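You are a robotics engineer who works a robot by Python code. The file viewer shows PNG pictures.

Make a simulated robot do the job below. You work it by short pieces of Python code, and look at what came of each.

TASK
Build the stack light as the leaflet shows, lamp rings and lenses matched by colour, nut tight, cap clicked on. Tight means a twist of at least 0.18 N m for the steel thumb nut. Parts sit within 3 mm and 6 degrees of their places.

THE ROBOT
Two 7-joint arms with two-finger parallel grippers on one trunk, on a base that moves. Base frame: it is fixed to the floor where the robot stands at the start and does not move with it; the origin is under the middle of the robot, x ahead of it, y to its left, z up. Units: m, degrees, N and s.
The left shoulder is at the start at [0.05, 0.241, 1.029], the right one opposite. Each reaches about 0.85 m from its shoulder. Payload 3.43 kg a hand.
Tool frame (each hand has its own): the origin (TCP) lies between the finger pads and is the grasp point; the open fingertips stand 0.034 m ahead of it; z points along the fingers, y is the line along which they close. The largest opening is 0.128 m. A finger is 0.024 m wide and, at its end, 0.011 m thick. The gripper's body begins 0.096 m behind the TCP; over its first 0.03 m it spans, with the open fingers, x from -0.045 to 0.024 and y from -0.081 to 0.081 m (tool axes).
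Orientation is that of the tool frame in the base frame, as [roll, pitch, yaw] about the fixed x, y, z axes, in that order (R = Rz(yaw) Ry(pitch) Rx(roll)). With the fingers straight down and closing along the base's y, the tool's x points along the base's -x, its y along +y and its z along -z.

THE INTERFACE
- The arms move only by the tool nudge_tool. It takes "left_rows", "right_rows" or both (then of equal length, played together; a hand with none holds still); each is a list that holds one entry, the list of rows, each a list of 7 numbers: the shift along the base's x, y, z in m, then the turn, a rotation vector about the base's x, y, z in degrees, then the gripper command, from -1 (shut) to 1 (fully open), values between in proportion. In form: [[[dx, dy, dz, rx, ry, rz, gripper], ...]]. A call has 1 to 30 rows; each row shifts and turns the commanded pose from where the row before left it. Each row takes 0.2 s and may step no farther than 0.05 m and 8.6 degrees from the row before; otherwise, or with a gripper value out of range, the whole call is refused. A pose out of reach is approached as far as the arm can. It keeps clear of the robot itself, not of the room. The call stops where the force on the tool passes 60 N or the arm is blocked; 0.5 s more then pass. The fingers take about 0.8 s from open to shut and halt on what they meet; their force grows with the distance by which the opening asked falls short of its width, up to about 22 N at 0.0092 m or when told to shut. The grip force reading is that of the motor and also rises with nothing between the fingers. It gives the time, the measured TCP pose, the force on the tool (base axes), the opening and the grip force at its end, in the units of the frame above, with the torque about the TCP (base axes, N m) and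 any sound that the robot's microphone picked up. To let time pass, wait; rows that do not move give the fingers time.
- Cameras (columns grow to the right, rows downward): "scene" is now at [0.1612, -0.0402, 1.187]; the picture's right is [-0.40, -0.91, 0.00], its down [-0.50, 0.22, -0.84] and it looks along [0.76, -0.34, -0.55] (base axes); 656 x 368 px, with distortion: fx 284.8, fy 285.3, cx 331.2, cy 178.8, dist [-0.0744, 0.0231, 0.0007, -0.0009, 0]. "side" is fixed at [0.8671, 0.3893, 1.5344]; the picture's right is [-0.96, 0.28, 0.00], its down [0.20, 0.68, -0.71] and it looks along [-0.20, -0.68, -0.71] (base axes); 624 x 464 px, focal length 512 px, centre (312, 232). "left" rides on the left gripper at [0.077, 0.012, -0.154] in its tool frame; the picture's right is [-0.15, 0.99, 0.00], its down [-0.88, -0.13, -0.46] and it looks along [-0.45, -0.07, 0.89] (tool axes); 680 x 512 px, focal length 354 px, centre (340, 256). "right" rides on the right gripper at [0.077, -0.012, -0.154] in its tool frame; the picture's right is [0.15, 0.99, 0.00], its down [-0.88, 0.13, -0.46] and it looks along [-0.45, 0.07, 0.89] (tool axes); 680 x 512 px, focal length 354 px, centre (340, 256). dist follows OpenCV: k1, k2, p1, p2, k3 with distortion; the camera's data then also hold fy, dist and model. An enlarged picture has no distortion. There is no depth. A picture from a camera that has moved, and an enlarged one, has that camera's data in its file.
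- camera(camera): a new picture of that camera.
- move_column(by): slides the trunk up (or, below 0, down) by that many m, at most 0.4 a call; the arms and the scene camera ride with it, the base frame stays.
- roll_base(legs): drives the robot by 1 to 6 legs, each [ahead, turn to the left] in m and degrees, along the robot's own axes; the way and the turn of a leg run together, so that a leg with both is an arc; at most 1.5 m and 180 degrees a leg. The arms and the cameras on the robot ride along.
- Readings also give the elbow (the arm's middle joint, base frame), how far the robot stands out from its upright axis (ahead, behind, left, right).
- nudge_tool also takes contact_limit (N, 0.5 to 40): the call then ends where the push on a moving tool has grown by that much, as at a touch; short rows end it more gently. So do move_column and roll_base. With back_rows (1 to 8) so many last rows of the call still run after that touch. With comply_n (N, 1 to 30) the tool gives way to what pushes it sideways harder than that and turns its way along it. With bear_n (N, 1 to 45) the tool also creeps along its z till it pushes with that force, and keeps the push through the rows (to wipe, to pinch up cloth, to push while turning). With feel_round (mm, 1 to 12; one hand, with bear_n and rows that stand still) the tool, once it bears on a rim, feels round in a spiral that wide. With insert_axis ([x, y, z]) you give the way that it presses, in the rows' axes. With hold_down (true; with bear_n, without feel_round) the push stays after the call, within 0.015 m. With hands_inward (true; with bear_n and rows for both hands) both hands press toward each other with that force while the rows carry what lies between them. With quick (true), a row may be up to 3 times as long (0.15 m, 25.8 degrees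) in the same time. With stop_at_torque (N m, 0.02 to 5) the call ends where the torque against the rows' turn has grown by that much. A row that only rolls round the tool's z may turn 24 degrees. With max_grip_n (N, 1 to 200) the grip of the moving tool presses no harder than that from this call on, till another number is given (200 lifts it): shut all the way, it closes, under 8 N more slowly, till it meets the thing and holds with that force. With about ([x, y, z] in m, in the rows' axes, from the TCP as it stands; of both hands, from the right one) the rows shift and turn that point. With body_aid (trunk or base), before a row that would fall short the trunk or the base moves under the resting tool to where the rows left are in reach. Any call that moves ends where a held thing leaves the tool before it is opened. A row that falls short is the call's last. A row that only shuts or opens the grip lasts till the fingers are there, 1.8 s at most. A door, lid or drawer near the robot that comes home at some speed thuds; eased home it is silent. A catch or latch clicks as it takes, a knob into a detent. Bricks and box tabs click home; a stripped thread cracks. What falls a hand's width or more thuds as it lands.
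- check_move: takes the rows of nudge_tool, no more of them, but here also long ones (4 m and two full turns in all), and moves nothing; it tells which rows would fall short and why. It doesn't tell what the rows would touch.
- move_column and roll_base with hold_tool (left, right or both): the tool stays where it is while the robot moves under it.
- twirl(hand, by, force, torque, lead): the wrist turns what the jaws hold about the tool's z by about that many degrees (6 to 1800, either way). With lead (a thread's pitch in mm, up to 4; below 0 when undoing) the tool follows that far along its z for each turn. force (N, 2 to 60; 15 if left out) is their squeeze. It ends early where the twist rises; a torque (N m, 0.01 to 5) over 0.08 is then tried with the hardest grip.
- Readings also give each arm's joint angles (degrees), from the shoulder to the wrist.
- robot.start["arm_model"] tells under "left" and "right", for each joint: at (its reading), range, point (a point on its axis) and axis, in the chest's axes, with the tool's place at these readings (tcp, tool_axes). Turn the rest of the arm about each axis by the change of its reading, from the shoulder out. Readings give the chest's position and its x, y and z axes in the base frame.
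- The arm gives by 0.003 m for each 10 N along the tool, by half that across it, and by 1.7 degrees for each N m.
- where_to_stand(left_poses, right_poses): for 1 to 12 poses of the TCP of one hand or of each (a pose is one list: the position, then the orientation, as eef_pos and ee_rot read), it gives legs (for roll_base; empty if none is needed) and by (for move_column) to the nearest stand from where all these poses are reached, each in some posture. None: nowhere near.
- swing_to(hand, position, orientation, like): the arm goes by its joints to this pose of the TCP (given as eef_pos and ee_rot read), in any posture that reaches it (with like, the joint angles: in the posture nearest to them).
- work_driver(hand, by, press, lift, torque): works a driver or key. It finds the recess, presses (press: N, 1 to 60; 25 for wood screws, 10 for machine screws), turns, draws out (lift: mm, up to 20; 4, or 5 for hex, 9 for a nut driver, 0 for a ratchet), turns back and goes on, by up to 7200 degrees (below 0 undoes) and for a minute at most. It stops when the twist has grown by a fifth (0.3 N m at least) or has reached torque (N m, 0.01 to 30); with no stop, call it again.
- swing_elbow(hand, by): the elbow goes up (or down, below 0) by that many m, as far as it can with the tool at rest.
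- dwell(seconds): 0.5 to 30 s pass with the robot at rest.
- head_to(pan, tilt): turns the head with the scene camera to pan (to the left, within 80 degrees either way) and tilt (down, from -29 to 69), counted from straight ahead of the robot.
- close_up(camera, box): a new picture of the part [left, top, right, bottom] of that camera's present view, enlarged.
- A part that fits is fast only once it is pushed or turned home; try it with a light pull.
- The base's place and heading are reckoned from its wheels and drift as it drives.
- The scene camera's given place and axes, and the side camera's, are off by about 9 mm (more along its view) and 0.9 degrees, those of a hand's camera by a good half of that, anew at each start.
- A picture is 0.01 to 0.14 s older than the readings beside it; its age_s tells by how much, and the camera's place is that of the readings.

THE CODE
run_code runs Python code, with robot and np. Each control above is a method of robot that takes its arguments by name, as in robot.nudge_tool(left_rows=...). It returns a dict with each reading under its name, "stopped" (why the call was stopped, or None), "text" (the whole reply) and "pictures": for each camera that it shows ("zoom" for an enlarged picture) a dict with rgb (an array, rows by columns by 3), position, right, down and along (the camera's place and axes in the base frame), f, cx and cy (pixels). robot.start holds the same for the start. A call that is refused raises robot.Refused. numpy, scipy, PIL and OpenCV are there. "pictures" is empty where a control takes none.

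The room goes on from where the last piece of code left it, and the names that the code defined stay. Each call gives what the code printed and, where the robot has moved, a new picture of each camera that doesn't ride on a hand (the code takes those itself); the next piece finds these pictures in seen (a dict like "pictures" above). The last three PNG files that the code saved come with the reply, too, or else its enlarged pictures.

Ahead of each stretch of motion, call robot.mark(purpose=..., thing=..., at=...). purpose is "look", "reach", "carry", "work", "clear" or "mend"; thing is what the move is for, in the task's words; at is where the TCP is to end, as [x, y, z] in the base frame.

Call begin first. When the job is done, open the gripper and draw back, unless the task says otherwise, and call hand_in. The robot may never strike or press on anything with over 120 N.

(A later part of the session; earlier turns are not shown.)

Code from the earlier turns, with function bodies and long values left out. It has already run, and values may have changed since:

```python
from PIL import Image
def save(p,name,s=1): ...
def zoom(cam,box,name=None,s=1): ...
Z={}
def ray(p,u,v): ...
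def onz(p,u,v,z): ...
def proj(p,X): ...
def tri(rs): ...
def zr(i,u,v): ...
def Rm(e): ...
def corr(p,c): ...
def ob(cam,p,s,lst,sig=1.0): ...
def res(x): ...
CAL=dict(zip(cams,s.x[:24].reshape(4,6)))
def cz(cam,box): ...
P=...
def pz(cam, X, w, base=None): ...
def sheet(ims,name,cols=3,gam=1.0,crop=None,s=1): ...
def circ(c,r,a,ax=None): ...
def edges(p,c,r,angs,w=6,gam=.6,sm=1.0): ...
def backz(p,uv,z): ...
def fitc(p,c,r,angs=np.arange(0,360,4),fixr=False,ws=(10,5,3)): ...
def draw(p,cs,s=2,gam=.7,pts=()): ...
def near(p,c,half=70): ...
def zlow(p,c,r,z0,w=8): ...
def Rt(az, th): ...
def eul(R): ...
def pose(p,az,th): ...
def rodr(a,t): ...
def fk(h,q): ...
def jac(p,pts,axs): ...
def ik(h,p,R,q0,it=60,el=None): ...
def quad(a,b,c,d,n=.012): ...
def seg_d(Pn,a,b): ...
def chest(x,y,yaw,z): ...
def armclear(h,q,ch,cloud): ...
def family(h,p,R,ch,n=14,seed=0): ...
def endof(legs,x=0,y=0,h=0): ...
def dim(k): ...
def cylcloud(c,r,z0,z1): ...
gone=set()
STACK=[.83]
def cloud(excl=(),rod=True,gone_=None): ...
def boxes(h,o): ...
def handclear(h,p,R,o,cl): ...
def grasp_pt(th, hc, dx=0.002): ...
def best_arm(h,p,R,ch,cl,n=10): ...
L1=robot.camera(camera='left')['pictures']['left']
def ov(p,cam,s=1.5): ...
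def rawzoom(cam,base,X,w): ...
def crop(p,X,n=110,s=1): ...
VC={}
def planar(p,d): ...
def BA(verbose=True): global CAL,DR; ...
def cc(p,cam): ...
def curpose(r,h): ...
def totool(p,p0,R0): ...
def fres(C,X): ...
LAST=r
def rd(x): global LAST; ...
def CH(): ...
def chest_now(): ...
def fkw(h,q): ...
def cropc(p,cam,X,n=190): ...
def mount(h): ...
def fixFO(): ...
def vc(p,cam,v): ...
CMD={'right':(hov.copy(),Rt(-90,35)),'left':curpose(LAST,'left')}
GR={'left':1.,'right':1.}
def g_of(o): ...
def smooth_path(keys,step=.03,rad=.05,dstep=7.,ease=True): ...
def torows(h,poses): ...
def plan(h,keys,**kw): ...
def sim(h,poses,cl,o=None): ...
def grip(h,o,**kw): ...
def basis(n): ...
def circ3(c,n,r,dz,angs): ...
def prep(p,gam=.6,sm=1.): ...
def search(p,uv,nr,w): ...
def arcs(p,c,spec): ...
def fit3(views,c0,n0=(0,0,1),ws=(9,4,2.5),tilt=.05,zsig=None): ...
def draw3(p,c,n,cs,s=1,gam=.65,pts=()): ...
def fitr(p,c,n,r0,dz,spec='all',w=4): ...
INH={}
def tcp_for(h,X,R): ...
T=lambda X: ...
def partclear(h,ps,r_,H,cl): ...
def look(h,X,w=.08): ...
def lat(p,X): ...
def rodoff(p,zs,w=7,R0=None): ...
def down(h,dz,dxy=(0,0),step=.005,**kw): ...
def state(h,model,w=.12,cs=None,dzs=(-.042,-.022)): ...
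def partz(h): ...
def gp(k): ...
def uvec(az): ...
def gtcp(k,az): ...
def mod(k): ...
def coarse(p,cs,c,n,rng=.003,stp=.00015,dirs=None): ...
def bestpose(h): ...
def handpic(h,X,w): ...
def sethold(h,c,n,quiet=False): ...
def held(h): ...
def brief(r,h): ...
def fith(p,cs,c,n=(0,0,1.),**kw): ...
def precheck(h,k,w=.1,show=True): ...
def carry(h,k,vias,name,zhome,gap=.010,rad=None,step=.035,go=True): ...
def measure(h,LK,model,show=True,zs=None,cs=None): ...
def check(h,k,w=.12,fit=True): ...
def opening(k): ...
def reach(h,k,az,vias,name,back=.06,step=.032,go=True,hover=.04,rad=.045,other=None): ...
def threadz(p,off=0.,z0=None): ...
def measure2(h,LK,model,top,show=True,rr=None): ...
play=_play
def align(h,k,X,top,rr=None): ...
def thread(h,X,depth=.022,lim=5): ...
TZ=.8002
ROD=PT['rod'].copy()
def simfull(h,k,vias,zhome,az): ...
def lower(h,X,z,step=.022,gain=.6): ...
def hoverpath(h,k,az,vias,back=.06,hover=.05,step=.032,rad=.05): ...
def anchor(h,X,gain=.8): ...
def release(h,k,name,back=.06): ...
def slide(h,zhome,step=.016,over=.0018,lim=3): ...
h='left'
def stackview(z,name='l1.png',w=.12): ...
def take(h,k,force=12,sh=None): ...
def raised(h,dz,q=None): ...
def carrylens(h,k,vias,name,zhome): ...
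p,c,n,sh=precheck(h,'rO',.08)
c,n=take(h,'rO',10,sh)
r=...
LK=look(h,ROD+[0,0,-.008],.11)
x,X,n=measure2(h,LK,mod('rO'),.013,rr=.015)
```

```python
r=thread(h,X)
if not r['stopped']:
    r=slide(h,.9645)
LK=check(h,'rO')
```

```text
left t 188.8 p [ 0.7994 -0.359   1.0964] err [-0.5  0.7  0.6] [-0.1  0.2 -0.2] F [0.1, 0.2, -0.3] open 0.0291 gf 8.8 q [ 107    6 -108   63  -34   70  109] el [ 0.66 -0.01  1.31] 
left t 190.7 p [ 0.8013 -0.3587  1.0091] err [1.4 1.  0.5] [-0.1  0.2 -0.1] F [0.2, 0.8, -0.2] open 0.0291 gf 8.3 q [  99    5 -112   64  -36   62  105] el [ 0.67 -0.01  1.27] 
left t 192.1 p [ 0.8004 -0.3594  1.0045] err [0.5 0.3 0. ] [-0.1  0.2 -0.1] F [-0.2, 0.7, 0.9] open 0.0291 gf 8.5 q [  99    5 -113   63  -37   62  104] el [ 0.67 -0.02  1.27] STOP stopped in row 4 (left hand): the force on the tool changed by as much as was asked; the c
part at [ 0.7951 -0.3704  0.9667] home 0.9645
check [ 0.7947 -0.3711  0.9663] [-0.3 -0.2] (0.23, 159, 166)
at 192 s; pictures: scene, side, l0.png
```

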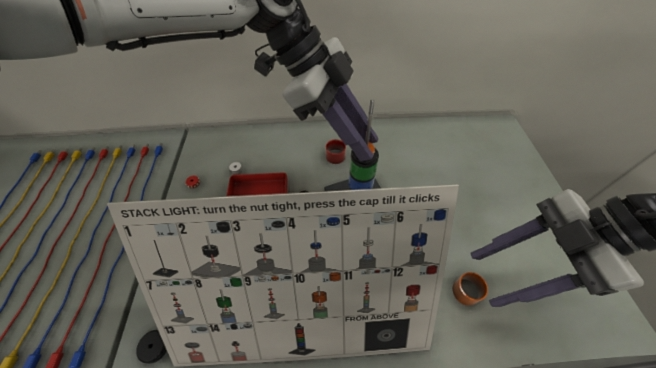

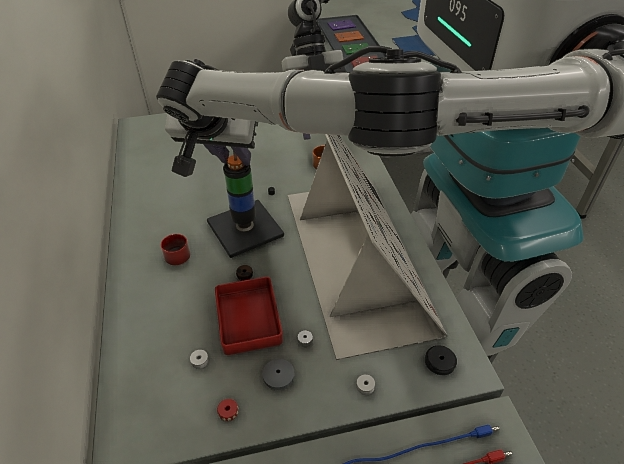

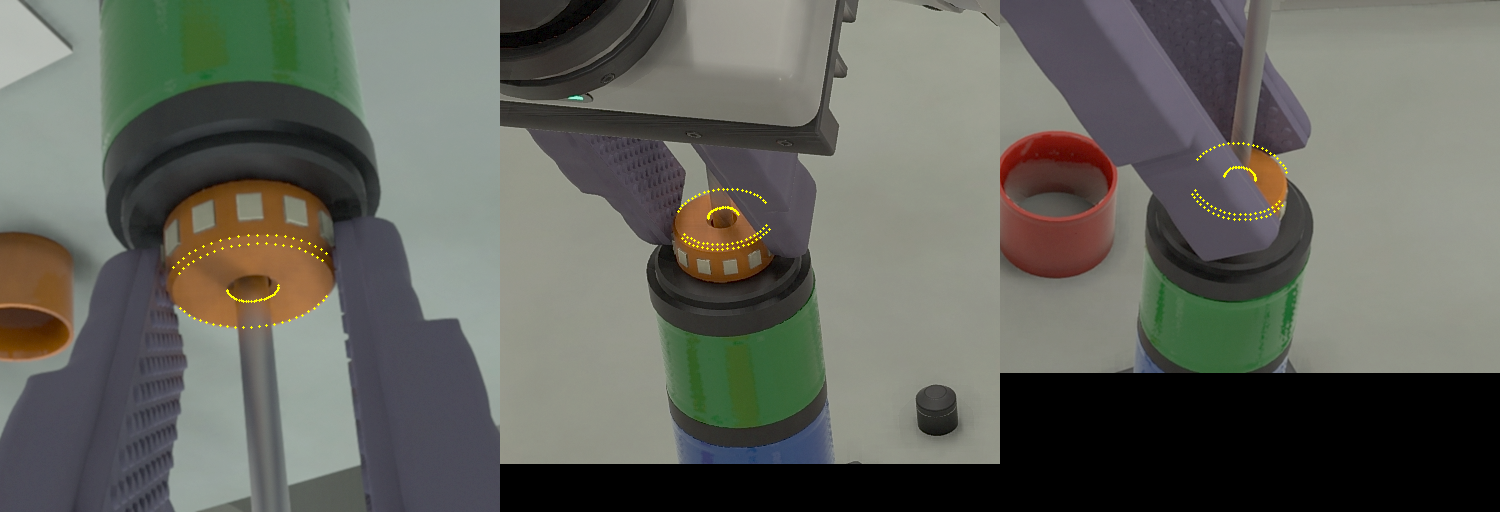

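```python
STACK[0]=.978
r=release('left','rO','orange lamp ring')
r=reach(h,'sB',108,[([.90,-.14,.915],100)],'third white spacer',step=.03,hover=.05)
p,c,n,sh=precheck(h,'sB',.08)
```

```text
left t 193.5 p [ 0.801  -0.3589  1.0043] err [ 1.1  0.8 -0.2] [-0.1  0.2 -0.1] F [0.03, -0.29, 0.16] open 0.0442 gf 0.1 q [  99    5 -113   64  -37   62  105] el [ 0.67 -0.01  1.27] 
sim left 13 rows; hand 0.003 @ 11 arm 0.095 @ 12 ikerr 0.0 q [  81.   32. -118.   55.  -36.   43.  102.] min [  81.   13. -121.   55.  -39.   43.  100.] max [  99.   35. -113.   71.  -36.   66.  111.]
Traceback (most recent call last):
  File "code83", line 3, in <module>
    r=reach(h,'sB',108,[([.90,-.14,.915],100)],'third white spacer',step=.03,hover=.05)
  File "code44", line 19, in reach
    if a[0]<.004 or a[1]<.02 or a[2]>.001: raise RuntimeError('too close')
                                           ^^^^^^^^^^^^^^^^^^^^^^^^^^^^^^^
RuntimeError: too close
at 193 s; pictures: scene, side
```

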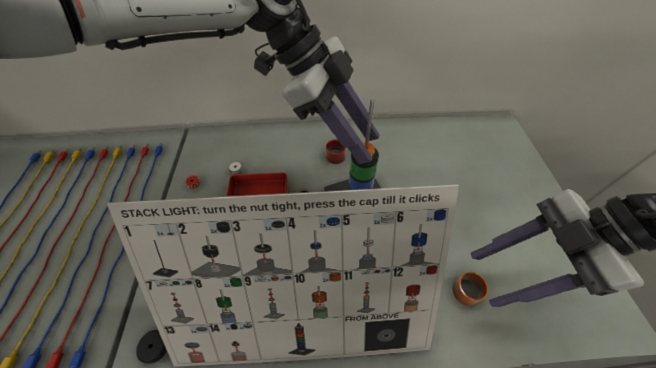

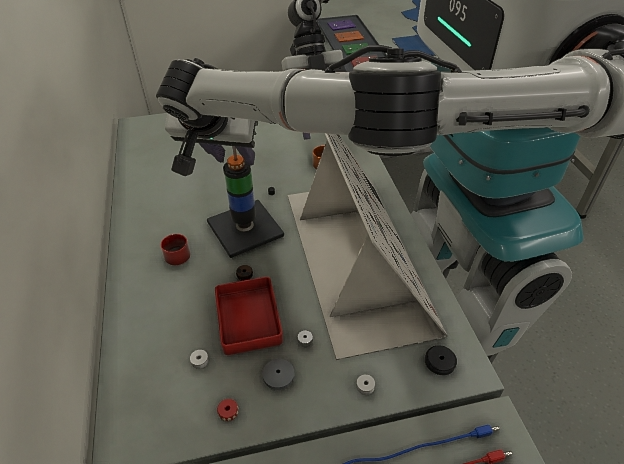

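```python
ZC={i:cc(Z[i],'side') for i in Z}
Lc=corr(L1,CAL['left']+VC['left1'])
tr=[tri([ray(ZC[1],u/1.6,v/1.6),ray(Lc,a/2,b/2)]) for (u,v),(a,b) in zip([(447,327),(724,279),(784,566),(484,627)],[(681,424),(672,304),(834,291),(832,414)])]
print(tr)
cs_=[t[0] for t in tr];zt=np.mean([c_[2] for c_ in cs_])
TRAY=np.vstack([quad([*a[:2],.8],[*b[:2],.8],[*b[:2],zt],[*a[:2],zt],.005) for a,b in zip(cs_,cs_[1:]+cs_[:1])])
for az in(70,80,90,100,110,130,145):
    R=Rt(az,35);t=gtcp('sB',az);print(az,[round(min(handclear(h,t+[0,0,z],R,o,cloud(['sB'])) for z in(0,.01,.02,.03)),4) for o in(.041,.038)],best_arm(h,t,R,chest_now(),cloud(['sB']),8))
```

```text
[(array([ 0.8756, -0.2167,  0.8278]), [0.0008, 0.0008]), (array([ 0.775 , -0.2105,  0.8285]), [0.0013, 0.0013]), (array([ 0.7824, -0.0829,  0.8303]), [0.0019, 0.0019]), (array([ 0.8824, -0.0877,  0.8303]), [0.0001, 0.0001])]
70 [np.float64(0.0048), np.float64(0.006)] None
80 [np.float64(0.0062), np.float64(0.0077)] None
90 [np.float64(0.0078), np.float64(0.0093)] (np.float64(0.065), [78, 19, -126, 27, -20, 66, 76], [0.65, 0.06, 1.16])
100 [np.float64(0.0067), np.float64(0.0082)] (np.float64(0.091), [88, 21, -147, 45, 3, 50, 78], [0.65, 0.07, 1.21])
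110 [np.float64(0.0045), np.float64(0.006)] (np.float64(0.089), [69, 36, -91, 58, -64, 50, 115], [0.6, 0.14, 1.14])
130 [np.float64(0.0018), np.float64(0.0025)] (np.float64(0.074), [74, 41, -102, 74, -80, 32, 154], [0.59, 0.16, 1.16])
145 [np.float64(0.0038), np.float64(0.0046)] None
at 193 s; pictures: none, as the robot has not moved
```

```python
_opening=opening
opening=lambda k:.039 if k=='sB' else _opening(k)
r=reach(h,'sB',99,[([.905,-.13,.915],95)],'third white spacer',step=.028,hover=.055)
p,c,n,sh=precheck(h,'sB',.08)
```

```text
sim left 14 rows; hand 0.008 @ 12 arm 0.088 @ 13 ikerr 0.0 q [  79.   28. -115.   44.  -34.   54.   91.] min [  79.   12. -118.   44.  -38.   54.   91.] max [  99.   32. -113.   66.  -34.   67.  104.]
left t 197.1 p [ 0.9179 -0.0787  0.8365] err [-1.9 -0.2 -0.2] [ 0.1 -0.2 -0.3] F [0.9, -0.6, -0.2] open 0.0395 gf 0.0 q [  78   28 -113   45  -36   54   92] el [0.63 0.11 1.16] 
sB seen [ 0.9222 -0.0892  0.7988] (0.01, 90, 90) in tool [0.0127 0.0012 0.0373] want [0.011  0.     0.0369] shift [ 1.1  1.3 -1.3]
at 197 s; pictures: scene, side, l0.png
```

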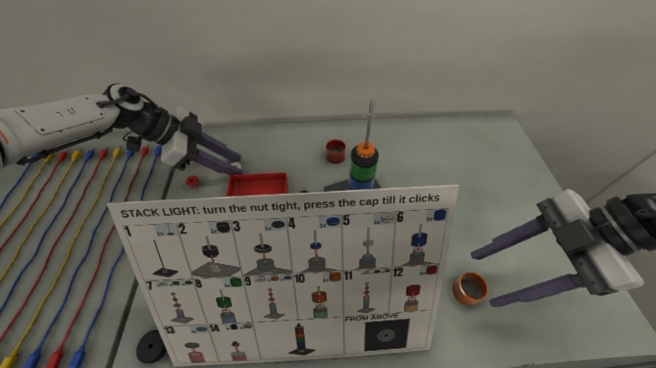

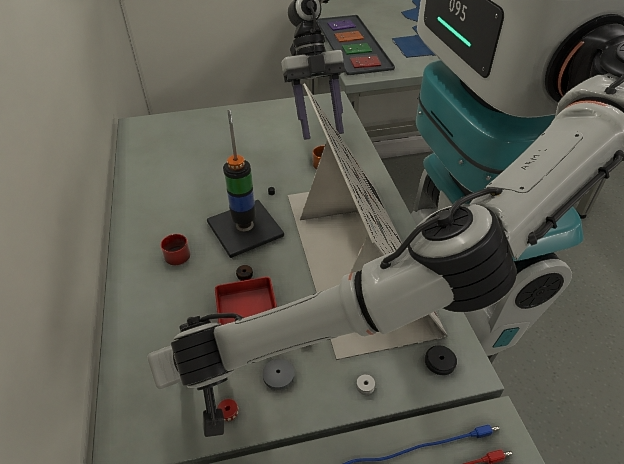

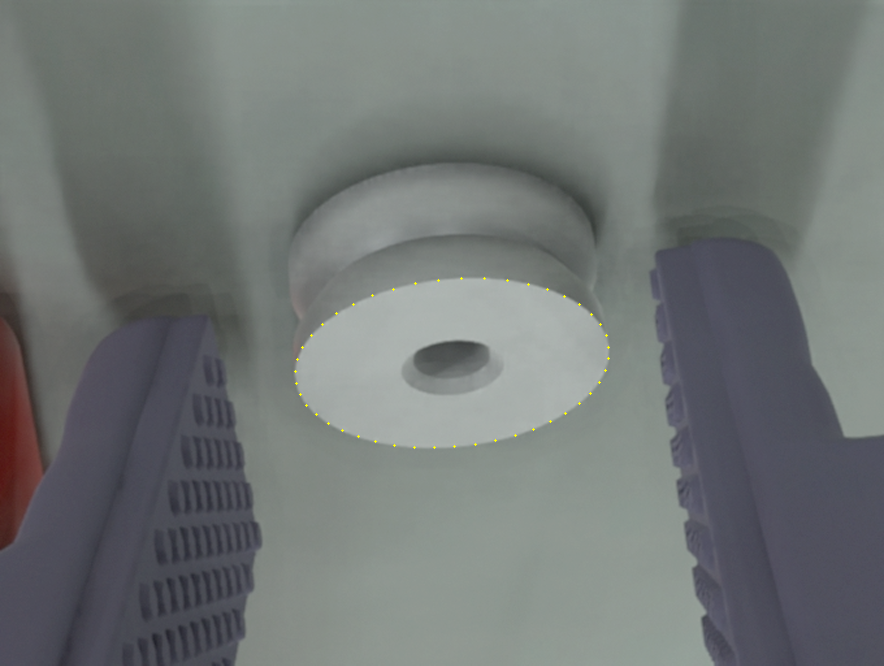

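```python
c,n=take(h,'sB',10,sh)
r=carry(h,'sB',[([c[0],c[1],.89],99),([.825,-.30,1.115],68)],'third white spacer',.9775,gap=.006)
LK=look(h,ROD+[0,0,-.008],.11);x,X,n=measure2(h,LK,mod('sB'),.012)
```

```text
left t 198.5 p [ 0.9201 -0.0775  0.838 ] err [-0.1  0.4  1.6] [ 0.1 -0.2 -0.3] F [-0.7, 0.5, 0.9] open 0.0259 gf 8.6 q [  78   28 -113   44  -36   55   91] el [0.64 0.11 1.16] 
held [ 0.9225 -0.0922  0.7987] [-0.   0.1] (0.07, 71, 79)
in hand [0.0099 0.     0.0397] [-0.5711  0.0019 -0.8209]
sim left 16 rows; hand 0.014 @ 0 arm 0.098 @ 0 ikerr 0.0 q [ 109.    6. -107.   61.  -34.   73.  110.] min [  81.    6. -116.   47.  -39.   55.   94.] max [ 111.   33. -106.   67.  -33.   77.  110.]
part clear [0.026 0.033 0.058 0.084 0.107 0.13  0.153 0.152 0.135 0.126 0.103 0.08  0.055 0.027 0.017 0.008]
left t 202.2 p [ 0.8023 -0.3569  1.1235] err [ 1.1  0.3 -0.6] [-0.2  0.  -0.1] F [-0.2, -0.1, -0.3] open 0.0257 gf 8.7 q [ 110    6 -108   61  -32   73  109] el [ 0.65 -0.01  1.33] 
in hand [ 0.0092 -0.0001  0.0412] [-0.5652  0.0003 -0.825 ]
hand part [-0.42 -1.27  5.  ] (0.13, 76, 81) rod [-0.95  2.91  0.  ] dz -0.8
side part [ 1.01 -3.31  5.  ] (0.33, 50, 56) rod [-0.07  2.93  0.  ] dz -0.12
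OFFSET mm [ 1.37 -0.07  6.98] miss [0.0, 0.0] tilt [0.27 0.63]
at 202 s; pictures: scene, side, l1.png, l0.png
```

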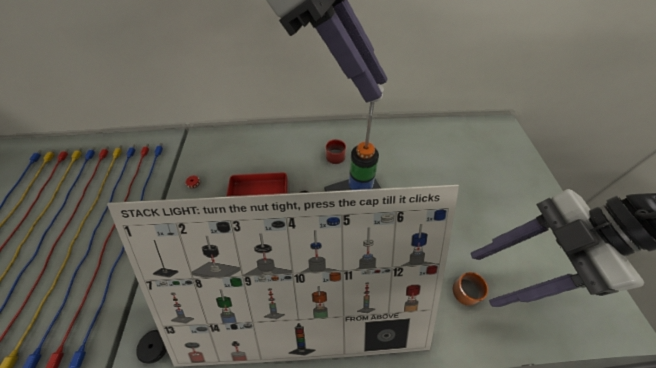

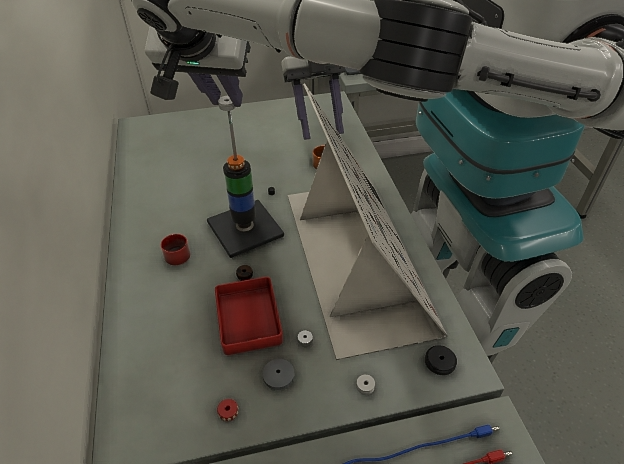

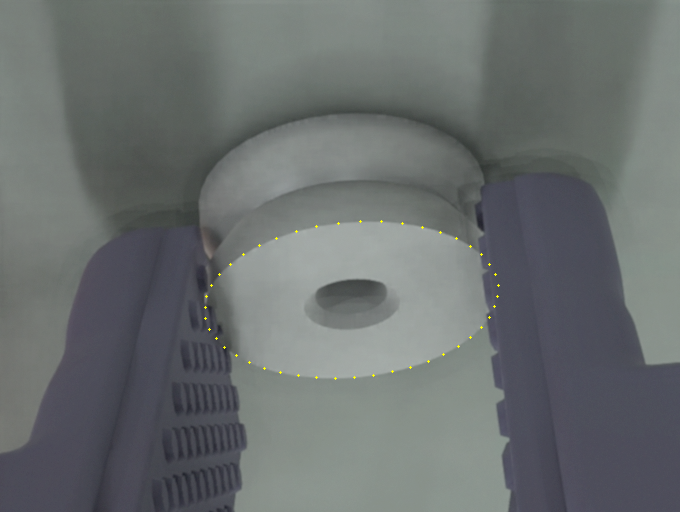

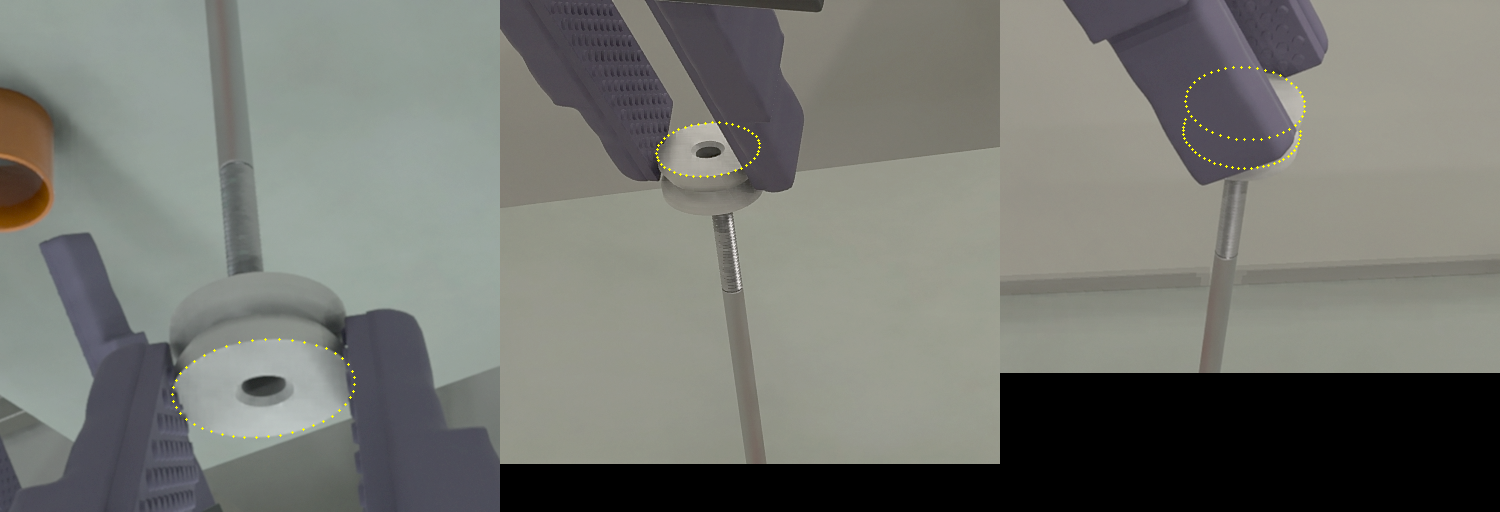

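```python
p0,R0_=curpose(LAST,h);INH[h]=(R0_.T@(X-p0),INH[h][1]);print(INH[h])
r=thread(h,X)
if not r['stopped']:
    r=slide(h,.9778)
LK=check(h,'sB')
```

```text
(array([0.009 , 0.0004, 0.0384]), array([-0.5652,  0.0003, -0.825 ]))
left t 203.9 p [ 0.8    -0.3561  1.0958] err [-0.9  0.8  1.2] [-0.5 -0.1 -0.2] F [1.0, -2.4, 0.7] open 0.0257 gf 8.7 q [ 107    7 -109   64  -34   69  108] el [ 0.66 -0.01  1.31] 
left t 205.6 p [ 0.7994 -0.3566  1.0217] err [-1.5  0.3  1.2] [-0.4 -0.2 -0.1] F [2.6, -3.2, 1.2] open 0.0257 gf 8.2 q [ 100    6 -112   65  -37   62  106] el [ 0.67 -0.01  1.28] 
left t 207.0 p [ 0.7999 -0.3568  1.0158] err [-1.   0.1  0. ] [-0.1 -0.  -0.1] F [-0.4, -0.1, -0.1] open 0.0257 gf 8.2 q [ 100    6 -112   64  -37   63  105] el [ 0.66 -0.01  1.27] STOP stopped in row 4 (left hand): the force on the tool changed by as much as was asked; the c
part at [ 0.7947 -0.3704  0.9792] home 0.9778
check [ 0.7939 -0.3711  0.9771] [0.2 0.5] (0.27, 67, 72)
at 207 s; pictures: scene, side, l0.png
```

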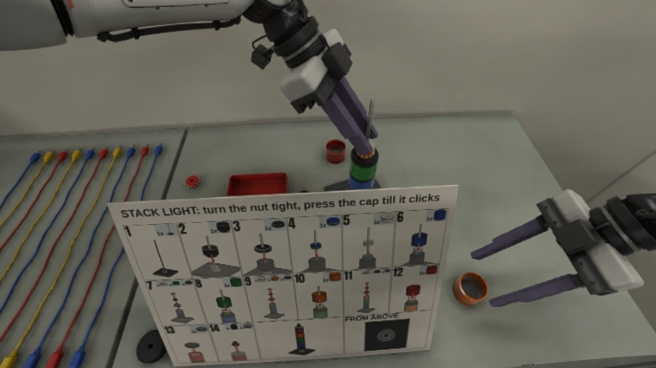

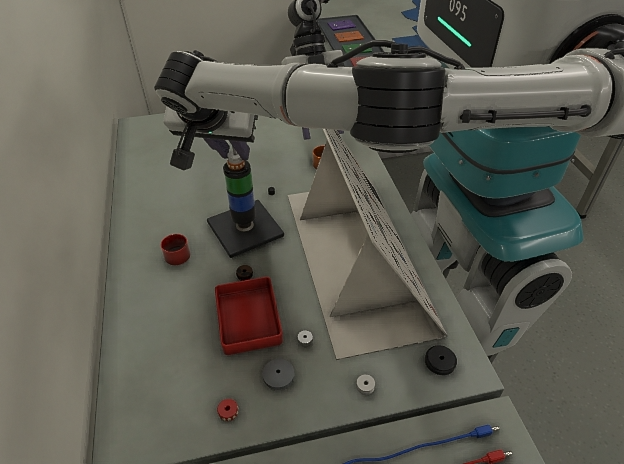

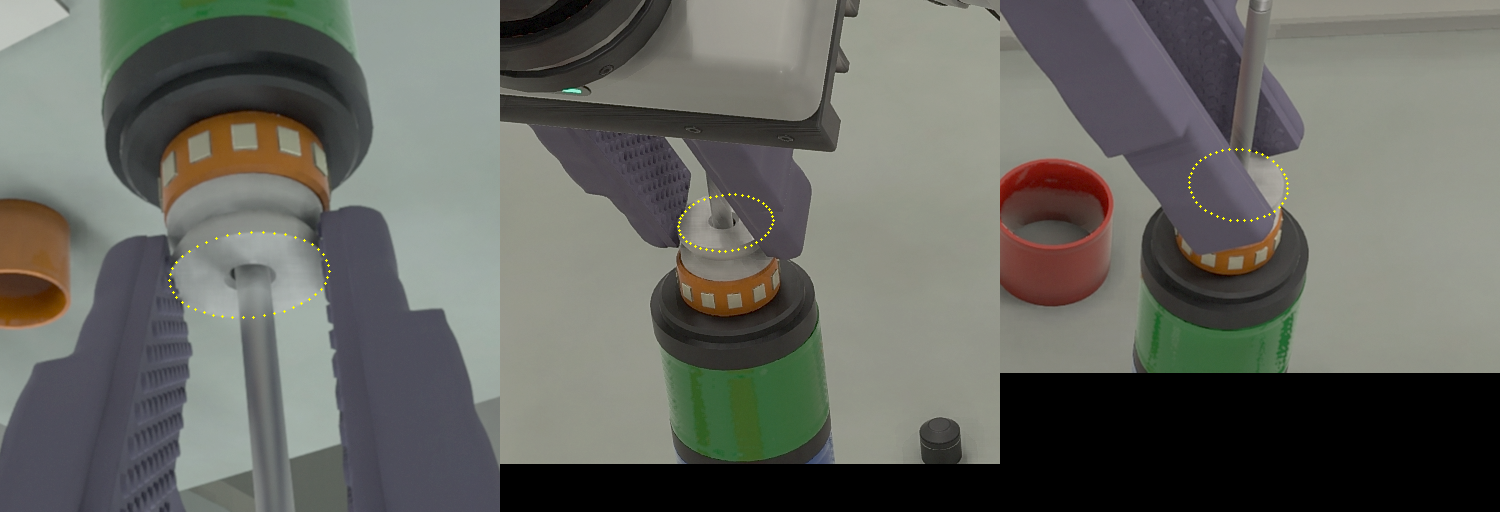

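```python
STACK[0]=.99
r=release('left','sB','third white spacer')
pl=hoverpath('left','dA',80,[([.81,-.12,.97],72),([.77,.05,.91],80),([.62,.045,.87],80)],hover=.05)
h='right';pr=reach(h,'LO',-90,[],'orange lens',back=0,step=.016,hover=.035,go=False)
robot.mark(purpose='reach',thing='orange lens (right hand) and fourth black disc (left hand)',at=gtcp('LO',-90).tolist())
r=play({'left':pl,'right':[(CMD[h][0],CMD[h][1],GR[h])]*(len(pl)-len(pr))+pr})
p,c,n,sh=precheck(h,'LO',.1)
```

```text
left t 207.8 p [ 0.7998 -0.3568  1.0158] err [-1.1  0.1  0. ] [-0.1 -0.  -0.1] F [0.08, 0.05, 0.55] open 0.0395 gf 0.0 q [ 100    6 -112   64  -37   63  105] el [ 0.66 -0.01  1.27] 
sim left 21 rows; hand 0.03 @ 20 arm 0.122 @ 20 ikerr 0.0 q [ 100.   99. -131.  123.  -70.   60.   89.] min [ 100.   15. -131.   65.  -70.   60.   82.] max [ 103.   99. -112.  123.  -37.   70.  100.]
sim right 6 rows; hand 0.084 @ 4 arm 0.153 @ 5 ikerr 0.0 q [ 11.  91. -55. 121. -69.  39.  97.] min [ 11.  91. -55. 121. -69.  39.  95.] max [ 15. 100. -53. 127. -61.  41.  97.]
left t 213.6 p [0.552  0.0364 0.8888] err [0.2 0.2 0.4] [-0.2 -0.2 -0.1] F [-0.8, -0.4, -0.7] open 0.0664 gf 0.1 q [  92   98 -123  122  -69   58   88] el [0.33 0.28 1.22] 
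right t 213.6 p [ 0.577  -0.5506  0.8466] err [-0.9  0.7  1.7] [ 0.   0.1 -0.1] F [-0.4, -0.3, -0.6] open 0.066 gf 0.1 q [ 11  92 -54 122 -69  38  97] el [ 0.39 -0.82  1.23] 
LO seen [ 0.5787 -0.537   0.7988] (0.24, 131, 133) in tool [ 0.0152 -0.0011  0.0463] want [0.0145 0.     0.0445] shift [ 1.1  0.4 -1.9]
at 214 s; pictures: scene, side, l0.png
```

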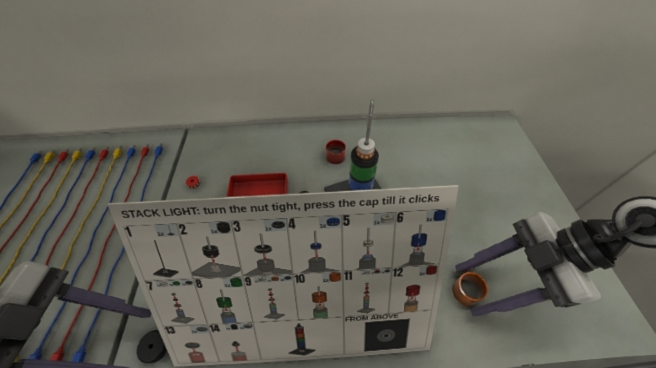

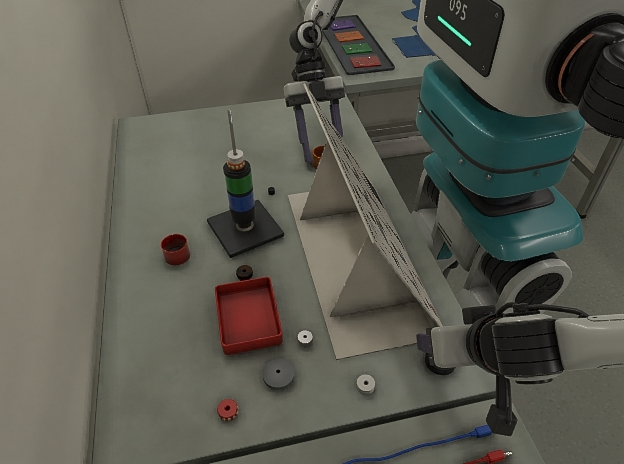

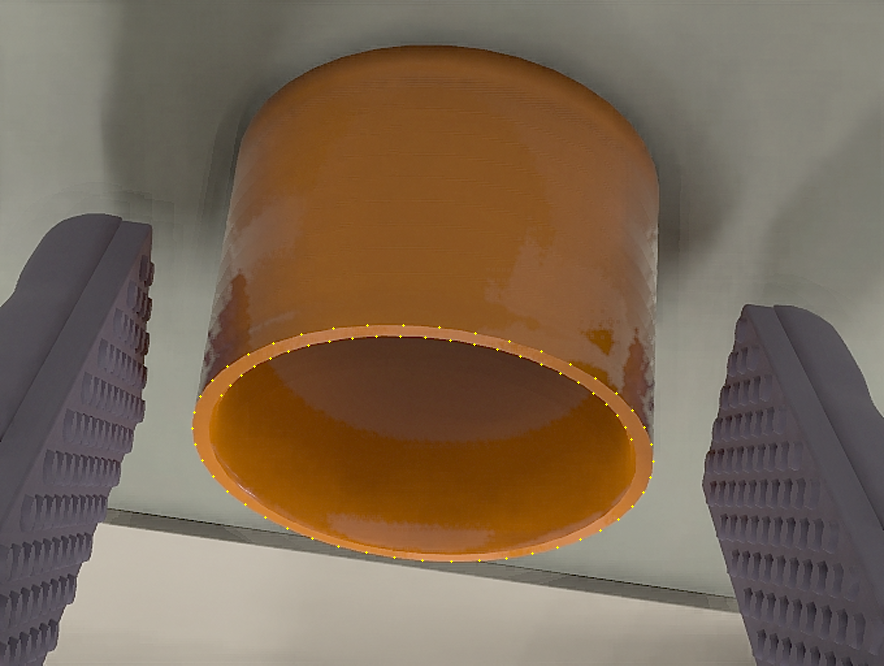

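```python
c,n=take(h,'LO',10)
x,c,n=carrylens(h,'LO',[([c[0]+.015,c[1],.87],-90),([.70,-.53,1.01],-90),([.78,-.44,1.115],-90)],'orange lens',.961)
```

```text
right t 215.2 p [ 0.5771 -0.5505  0.8468] err [-0.8  0.8  1.9] [ 0.   0.1 -0. ] F [-0.15, -0.04, 0.13] open 0.0481 gf 9.1 q [ 11  92 -54 122 -69  38  97] el [ 0.39 -0.82  1.23] 
held [ 0.5777 -0.5367  0.7986] [ 0.1 -0.1] (0.24, 124, 131)
in hand [ 0.0151 -0.0001  0.0467] [-0.5715 -0.0014 -0.8206]
sim right 24 rows; hand 0.061 @ 8 arm 0.131 @ 23 ikerr 0.0001 q [ 55.  40. -44.  99. -90.  87. 138.] min [ 12.  37. -53.  95. -90.  40.  98.] max [ 72.  98. -27. 126. -61. 103. 147.]
right t 220.4 p [ 0.7939 -0.3847  1.0181] err [-1.1  0.1  0.2] [-0.1  0.1 -0.1] F [-0.9, -0.3, 0.2] open 0.0481 gf 9.4 q [ 59  43 -50  99 -86  84 138] el [ 0.58 -0.71  1.12] 
hand fit [ 0.7947 -0.3703  0.9711] (0.19, 113, 121)
in hand [ 0.015  -0.0001  0.0467] [-0.5711 -0.0003 -0.8209]
hand e [-0.9983 -0.0583] part [  -0.29    0.09 -108.87] (0.19, 113, 121) rod [-0.51  2.9   0.05] rel 0.8
side e [ 0.996  -0.0896] part [  -1.07   -5.12 -108.87] (0.03, 121, 126) rod [-0.07  2.96  0.  ] rel -0.53
scene e [0.2836 0.9589] part [   0.61   -2.22 -108.87] (0.24, 84, 91) rod [0.06 3.07 0.07] rel -2.02
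OFFSET mm [-0.7  -1.88] resid [0.01 0.01 0.02] gap -108.9 tilt [ 0.06 -0.12]
at 220 s; pictures: scene, side, l1.png, l0.png
```

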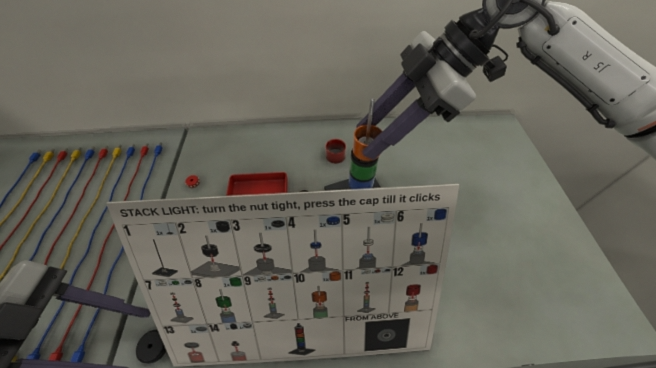

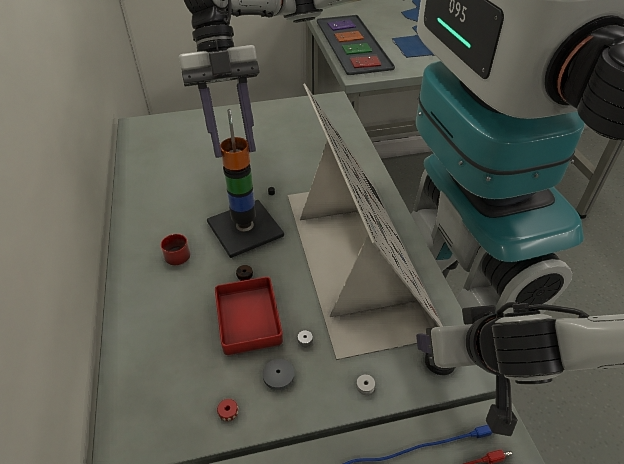

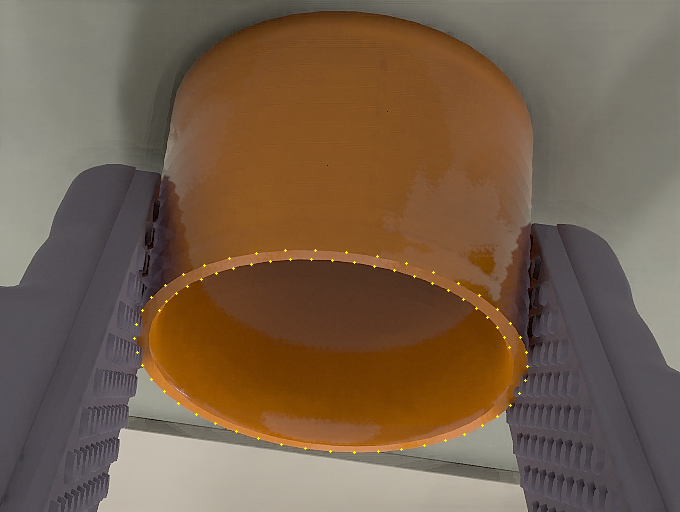

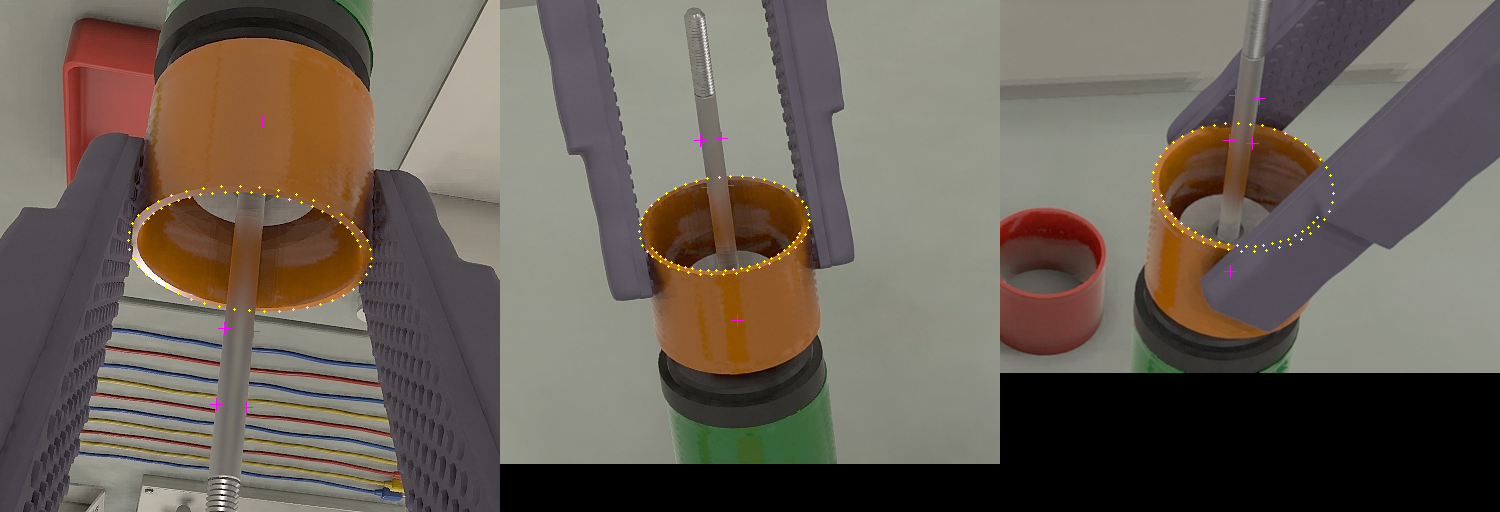

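```python
r=down(h,c[2]+.002-.961+.002,-.8*x,step=.0025,contact_limit=3);print(held(h))
LK=check(h,'LO')
```

```text
right t 222.4 p [ 0.7957 -0.3837  1.009 ] err [ 0.2 -0.4  0. ] [ 0.   0.  -0.2] F [-0.6, 0.7, 0.6] open 0.0481 gf 9.4 q [ 58  43 -50  98 -87  83 138] el [ 0.58 -0.71  1.11] STOP stopped in row 6 (right hand): the force on the tool changed by as much as was asked; the 
(array([ 0.7957, -0.3689,  0.9621]), array([ 0.0003, -0.003 ,  1.    ]))
check [ 0.7957 -0.3691  0.9622] [ 0.  -0.1] (0.21, 120, 126)
at 222 s; pictures: scene, side, l0.png
```

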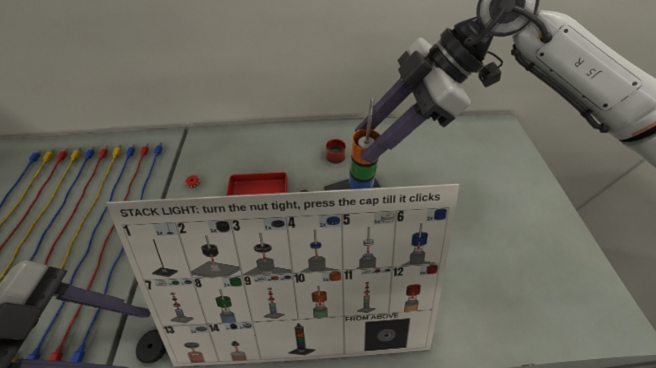

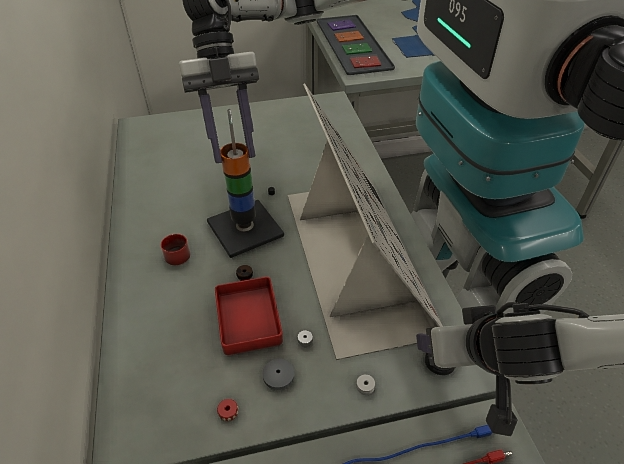

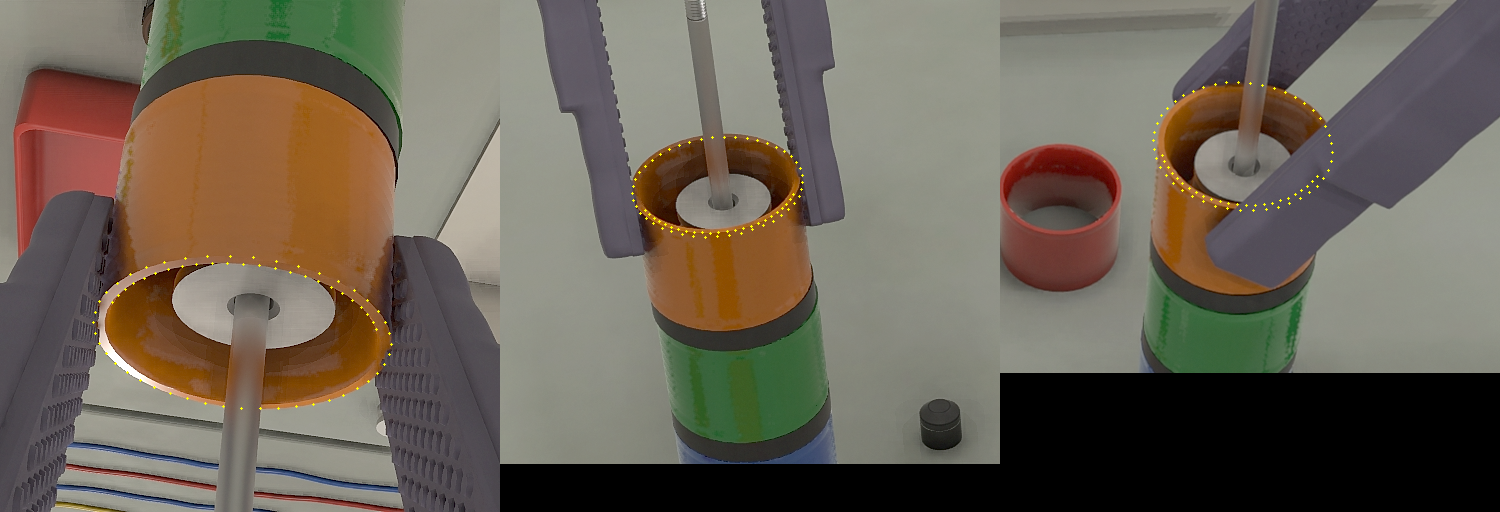

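```python
STACK[0]=.997
r=release('right','LO','orange lens')
h='right';R=Rt(-110,35);t=gtcp('LR',-110)
pr=plan(h,[(CMD[h][0]+[0,-.07,.01],None,None),(t+uvec(-110)*.085+[0,0,.065],R,None)],step=.026,rad=.04);a=sim(h,pr[2:],cloud());assert a[0]>.01 and a[1]>.025
h='left';pl=reach(h,'dA',80,[],'fourth black disc',back=0,step=.016,hover=.03,go=False)
robot.mark(purpose='reach',thing='fourth black disc (left hand) and red lens (right hand)',at=gtcp('dA',80).tolist())
r=play({'right':pr,'left':[(CMD[h][0],CMD[h][1],GR[h])]*max(0,len(pr)-len(pl))+pl})
p,c,n,sh=precheck(h,'dA',.1)
```

```text
right t 223.2 p [ 0.7957 -0.3837  1.009 ] err [ 0.2 -0.4  0. ] [ 0.   0.  -0.2] F [-0.07, -0.35, 0.19] open 0.0659 gf 0.0 q [ 58  43 -50  98 -87  83 138] el [ 0.58 -0.71  1.11] 
sim right 8 rows; hand 0.013 @ 3 arm 0.1 @ 7 ikerr 0.0001 q [ 54.  37. -52.  76. -96.  69. 135.] min [ 54.  37. -52.  76. -96.  69. 129.] max [ 57.  49. -48.  95. -83.  85. 135.]
sim left 5 rows; hand 0.031 @ 4 arm 0.108 @ 4 ikerr 0.0001 q [  88.   91. -130.  118.  -68.   48.   84.] min [  88.   91. -130.  118.  -69.   48.   84.] max [  91.   97. -124.  122.  -68.   57.   88.]
right t 225.7 p [ 0.8989 -0.4297  0.9102] err [-2.5 -0.2  0.3] [ 0.1  0.2 -0.2] F [-0.4, -0.1, -0.4] open 0.0659 gf 0.1 q [ 54  38 -52  76 -96  69 135] el [ 0.58 -0.69  1.09] 
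left t 225.7 p [0.5517 0.03   0.8389] err [ 0.8 -1.3  0.5] [-0.2 -0.2 -0.1] F [0.3, -0.3, -0.2] open 0.0664 gf 0.1 q [  86   91 -128  118  -68   48   84] el [0.36 0.28 1.22] 
dA seen [0.5482 0.0204 0.7981] (0.25, 248, 252) in tool [ 0.0144 -0.0011  0.0394] want [0.012  0.     0.0383] shift [-0.9  1.6 -2.3]
at 226 s; pictures: scene, side, l0.png
```

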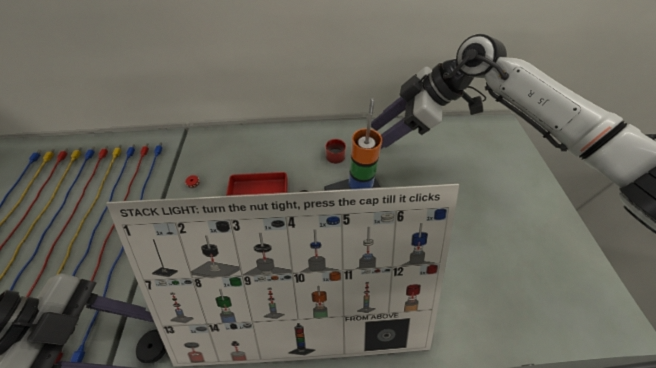

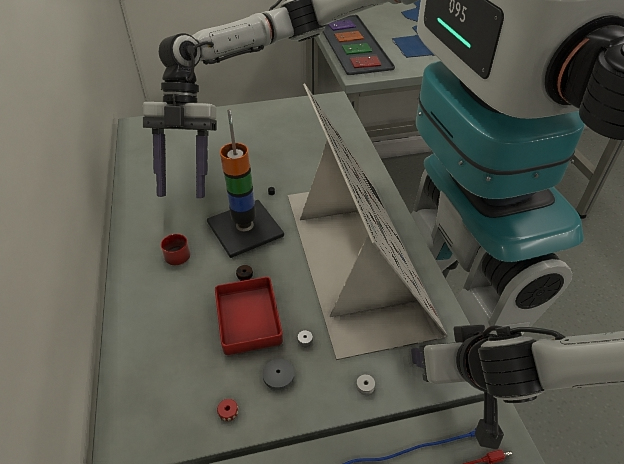

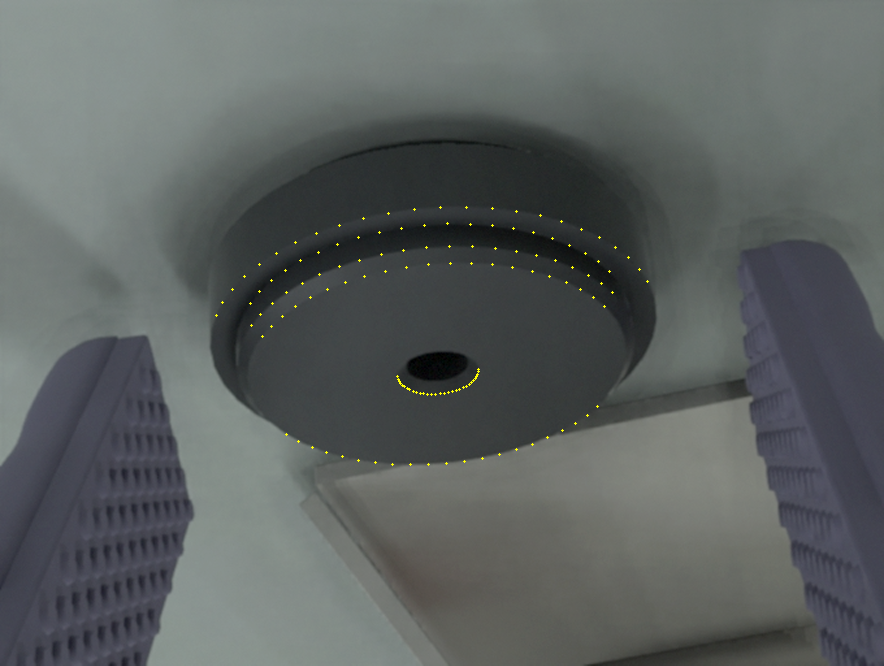

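```python
def take(h,k,force=12,sh=None):
    p0,R0=CMD[h];ps=[]
    if sh is not None and np.linalg.norm(sh)>.0015:
        d=np.array(sh)*[.6,.6,.85];d[2]=max(d[2],-.002);CMD[h]=(p0-.5*d,R0);p0=p0+.5*d;ps=[(p0,R0,GR[h])]
    r=play({h:ps+[(p0,R0,-1.)]},max_grip_n=force)
    c0=np.array([*P[k][:2],TZ]);p=handpic(h,c0+[0,0,dim(k)[1]/2],.09 if dim(k)[0]>.02 else .065)
    c,n,q=fith(p,mod(k),c0);print('held',c,np.round(np.degrees(n[:2]),1),q);sethold(h,c,n);gone.add(k)
    Image.fromarray(draw3(p,c,n,mod(k),1)).save('l1.png')
    return c,n
c,n=take(h,'dA',12,sh)
r=carry(h,'dA',[([c[0]+.008,c[1]+.012,.855],80),([.77,.035,.96],78),([.81,-.28,1.115],68)],'fourth black disc',.992,gap=.006,rad=[.03,.08,.04])
LK=look(h,ROD+[0,0,-.008],.12);x,X,n=measure2(h,LK,mod('dA'),.016,rr=.0222)
```

```text
left t 227.1 p [0.5507 0.0313 0.8381] err [ 0.  -0.5  0.6] [-0.2 -0.1 -0.1] F [0.4, -1.1, 0.2] open 0.0491 gf 10.3 q [  86   91 -128  118  -67   48   84] el [0.37 0.28 1.21] 
held [0.5486 0.0196 0.7995] [ 0.1 -0. ] (0.24, 234, 242)
in hand [0.012  0.     0.0382] [-0.5752  0.0028 -0.818 ]
sim left 23 rows; hand 0.027 @ 22 arm 0.114 @ 0 ikerr 0.0 q [ 106.    6. -101.   61.  -40.   74.  113.] min [  88.    6. -126.   61.  -68.   52.   85.] max [ 109.   96. -101.  120.  -39.   78.  113.]
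part clear [0.021 0.026 0.032 0.041 0.054 0.068 0.084 0.096 0.101 0.1   0.097 0.095 0.096 0.099 0.105 0.111 0.118 0.102 0.075 0.046 0.022 0.017 0.008]
left t 232.2 p [ 0.8009 -0.3606  1.1238] err [ 0.8 -1.1 -0.3] [-0.6 -0.  -0.1] F [0.3, -0.4, -1.1] open 0.0491 gf 10.6 q [104   7 -96  61 -44  76 114] el [ 0.66 -0.01  1.3 ] 
in hand [ 0.012  -0.      0.0383] [-0.5742  0.0022 -0.8187]
hand part [ 0.18 -0.58  5.9 ] (0.24, 267, 268) rod [-1.2   2.91  0.  ] dz -0.17
side part [ 1.49 -1.25  5.89] (0.02, 260, 264) rod [-0.07  2.93  0.  ] dz -0.14
OFFSET mm [ 1.63 -0.46  6.52] miss [0.0, 0.0] tilt [0.09 0.18]
at 232 s; pictures: scene, side, l1.png, l0.png
```

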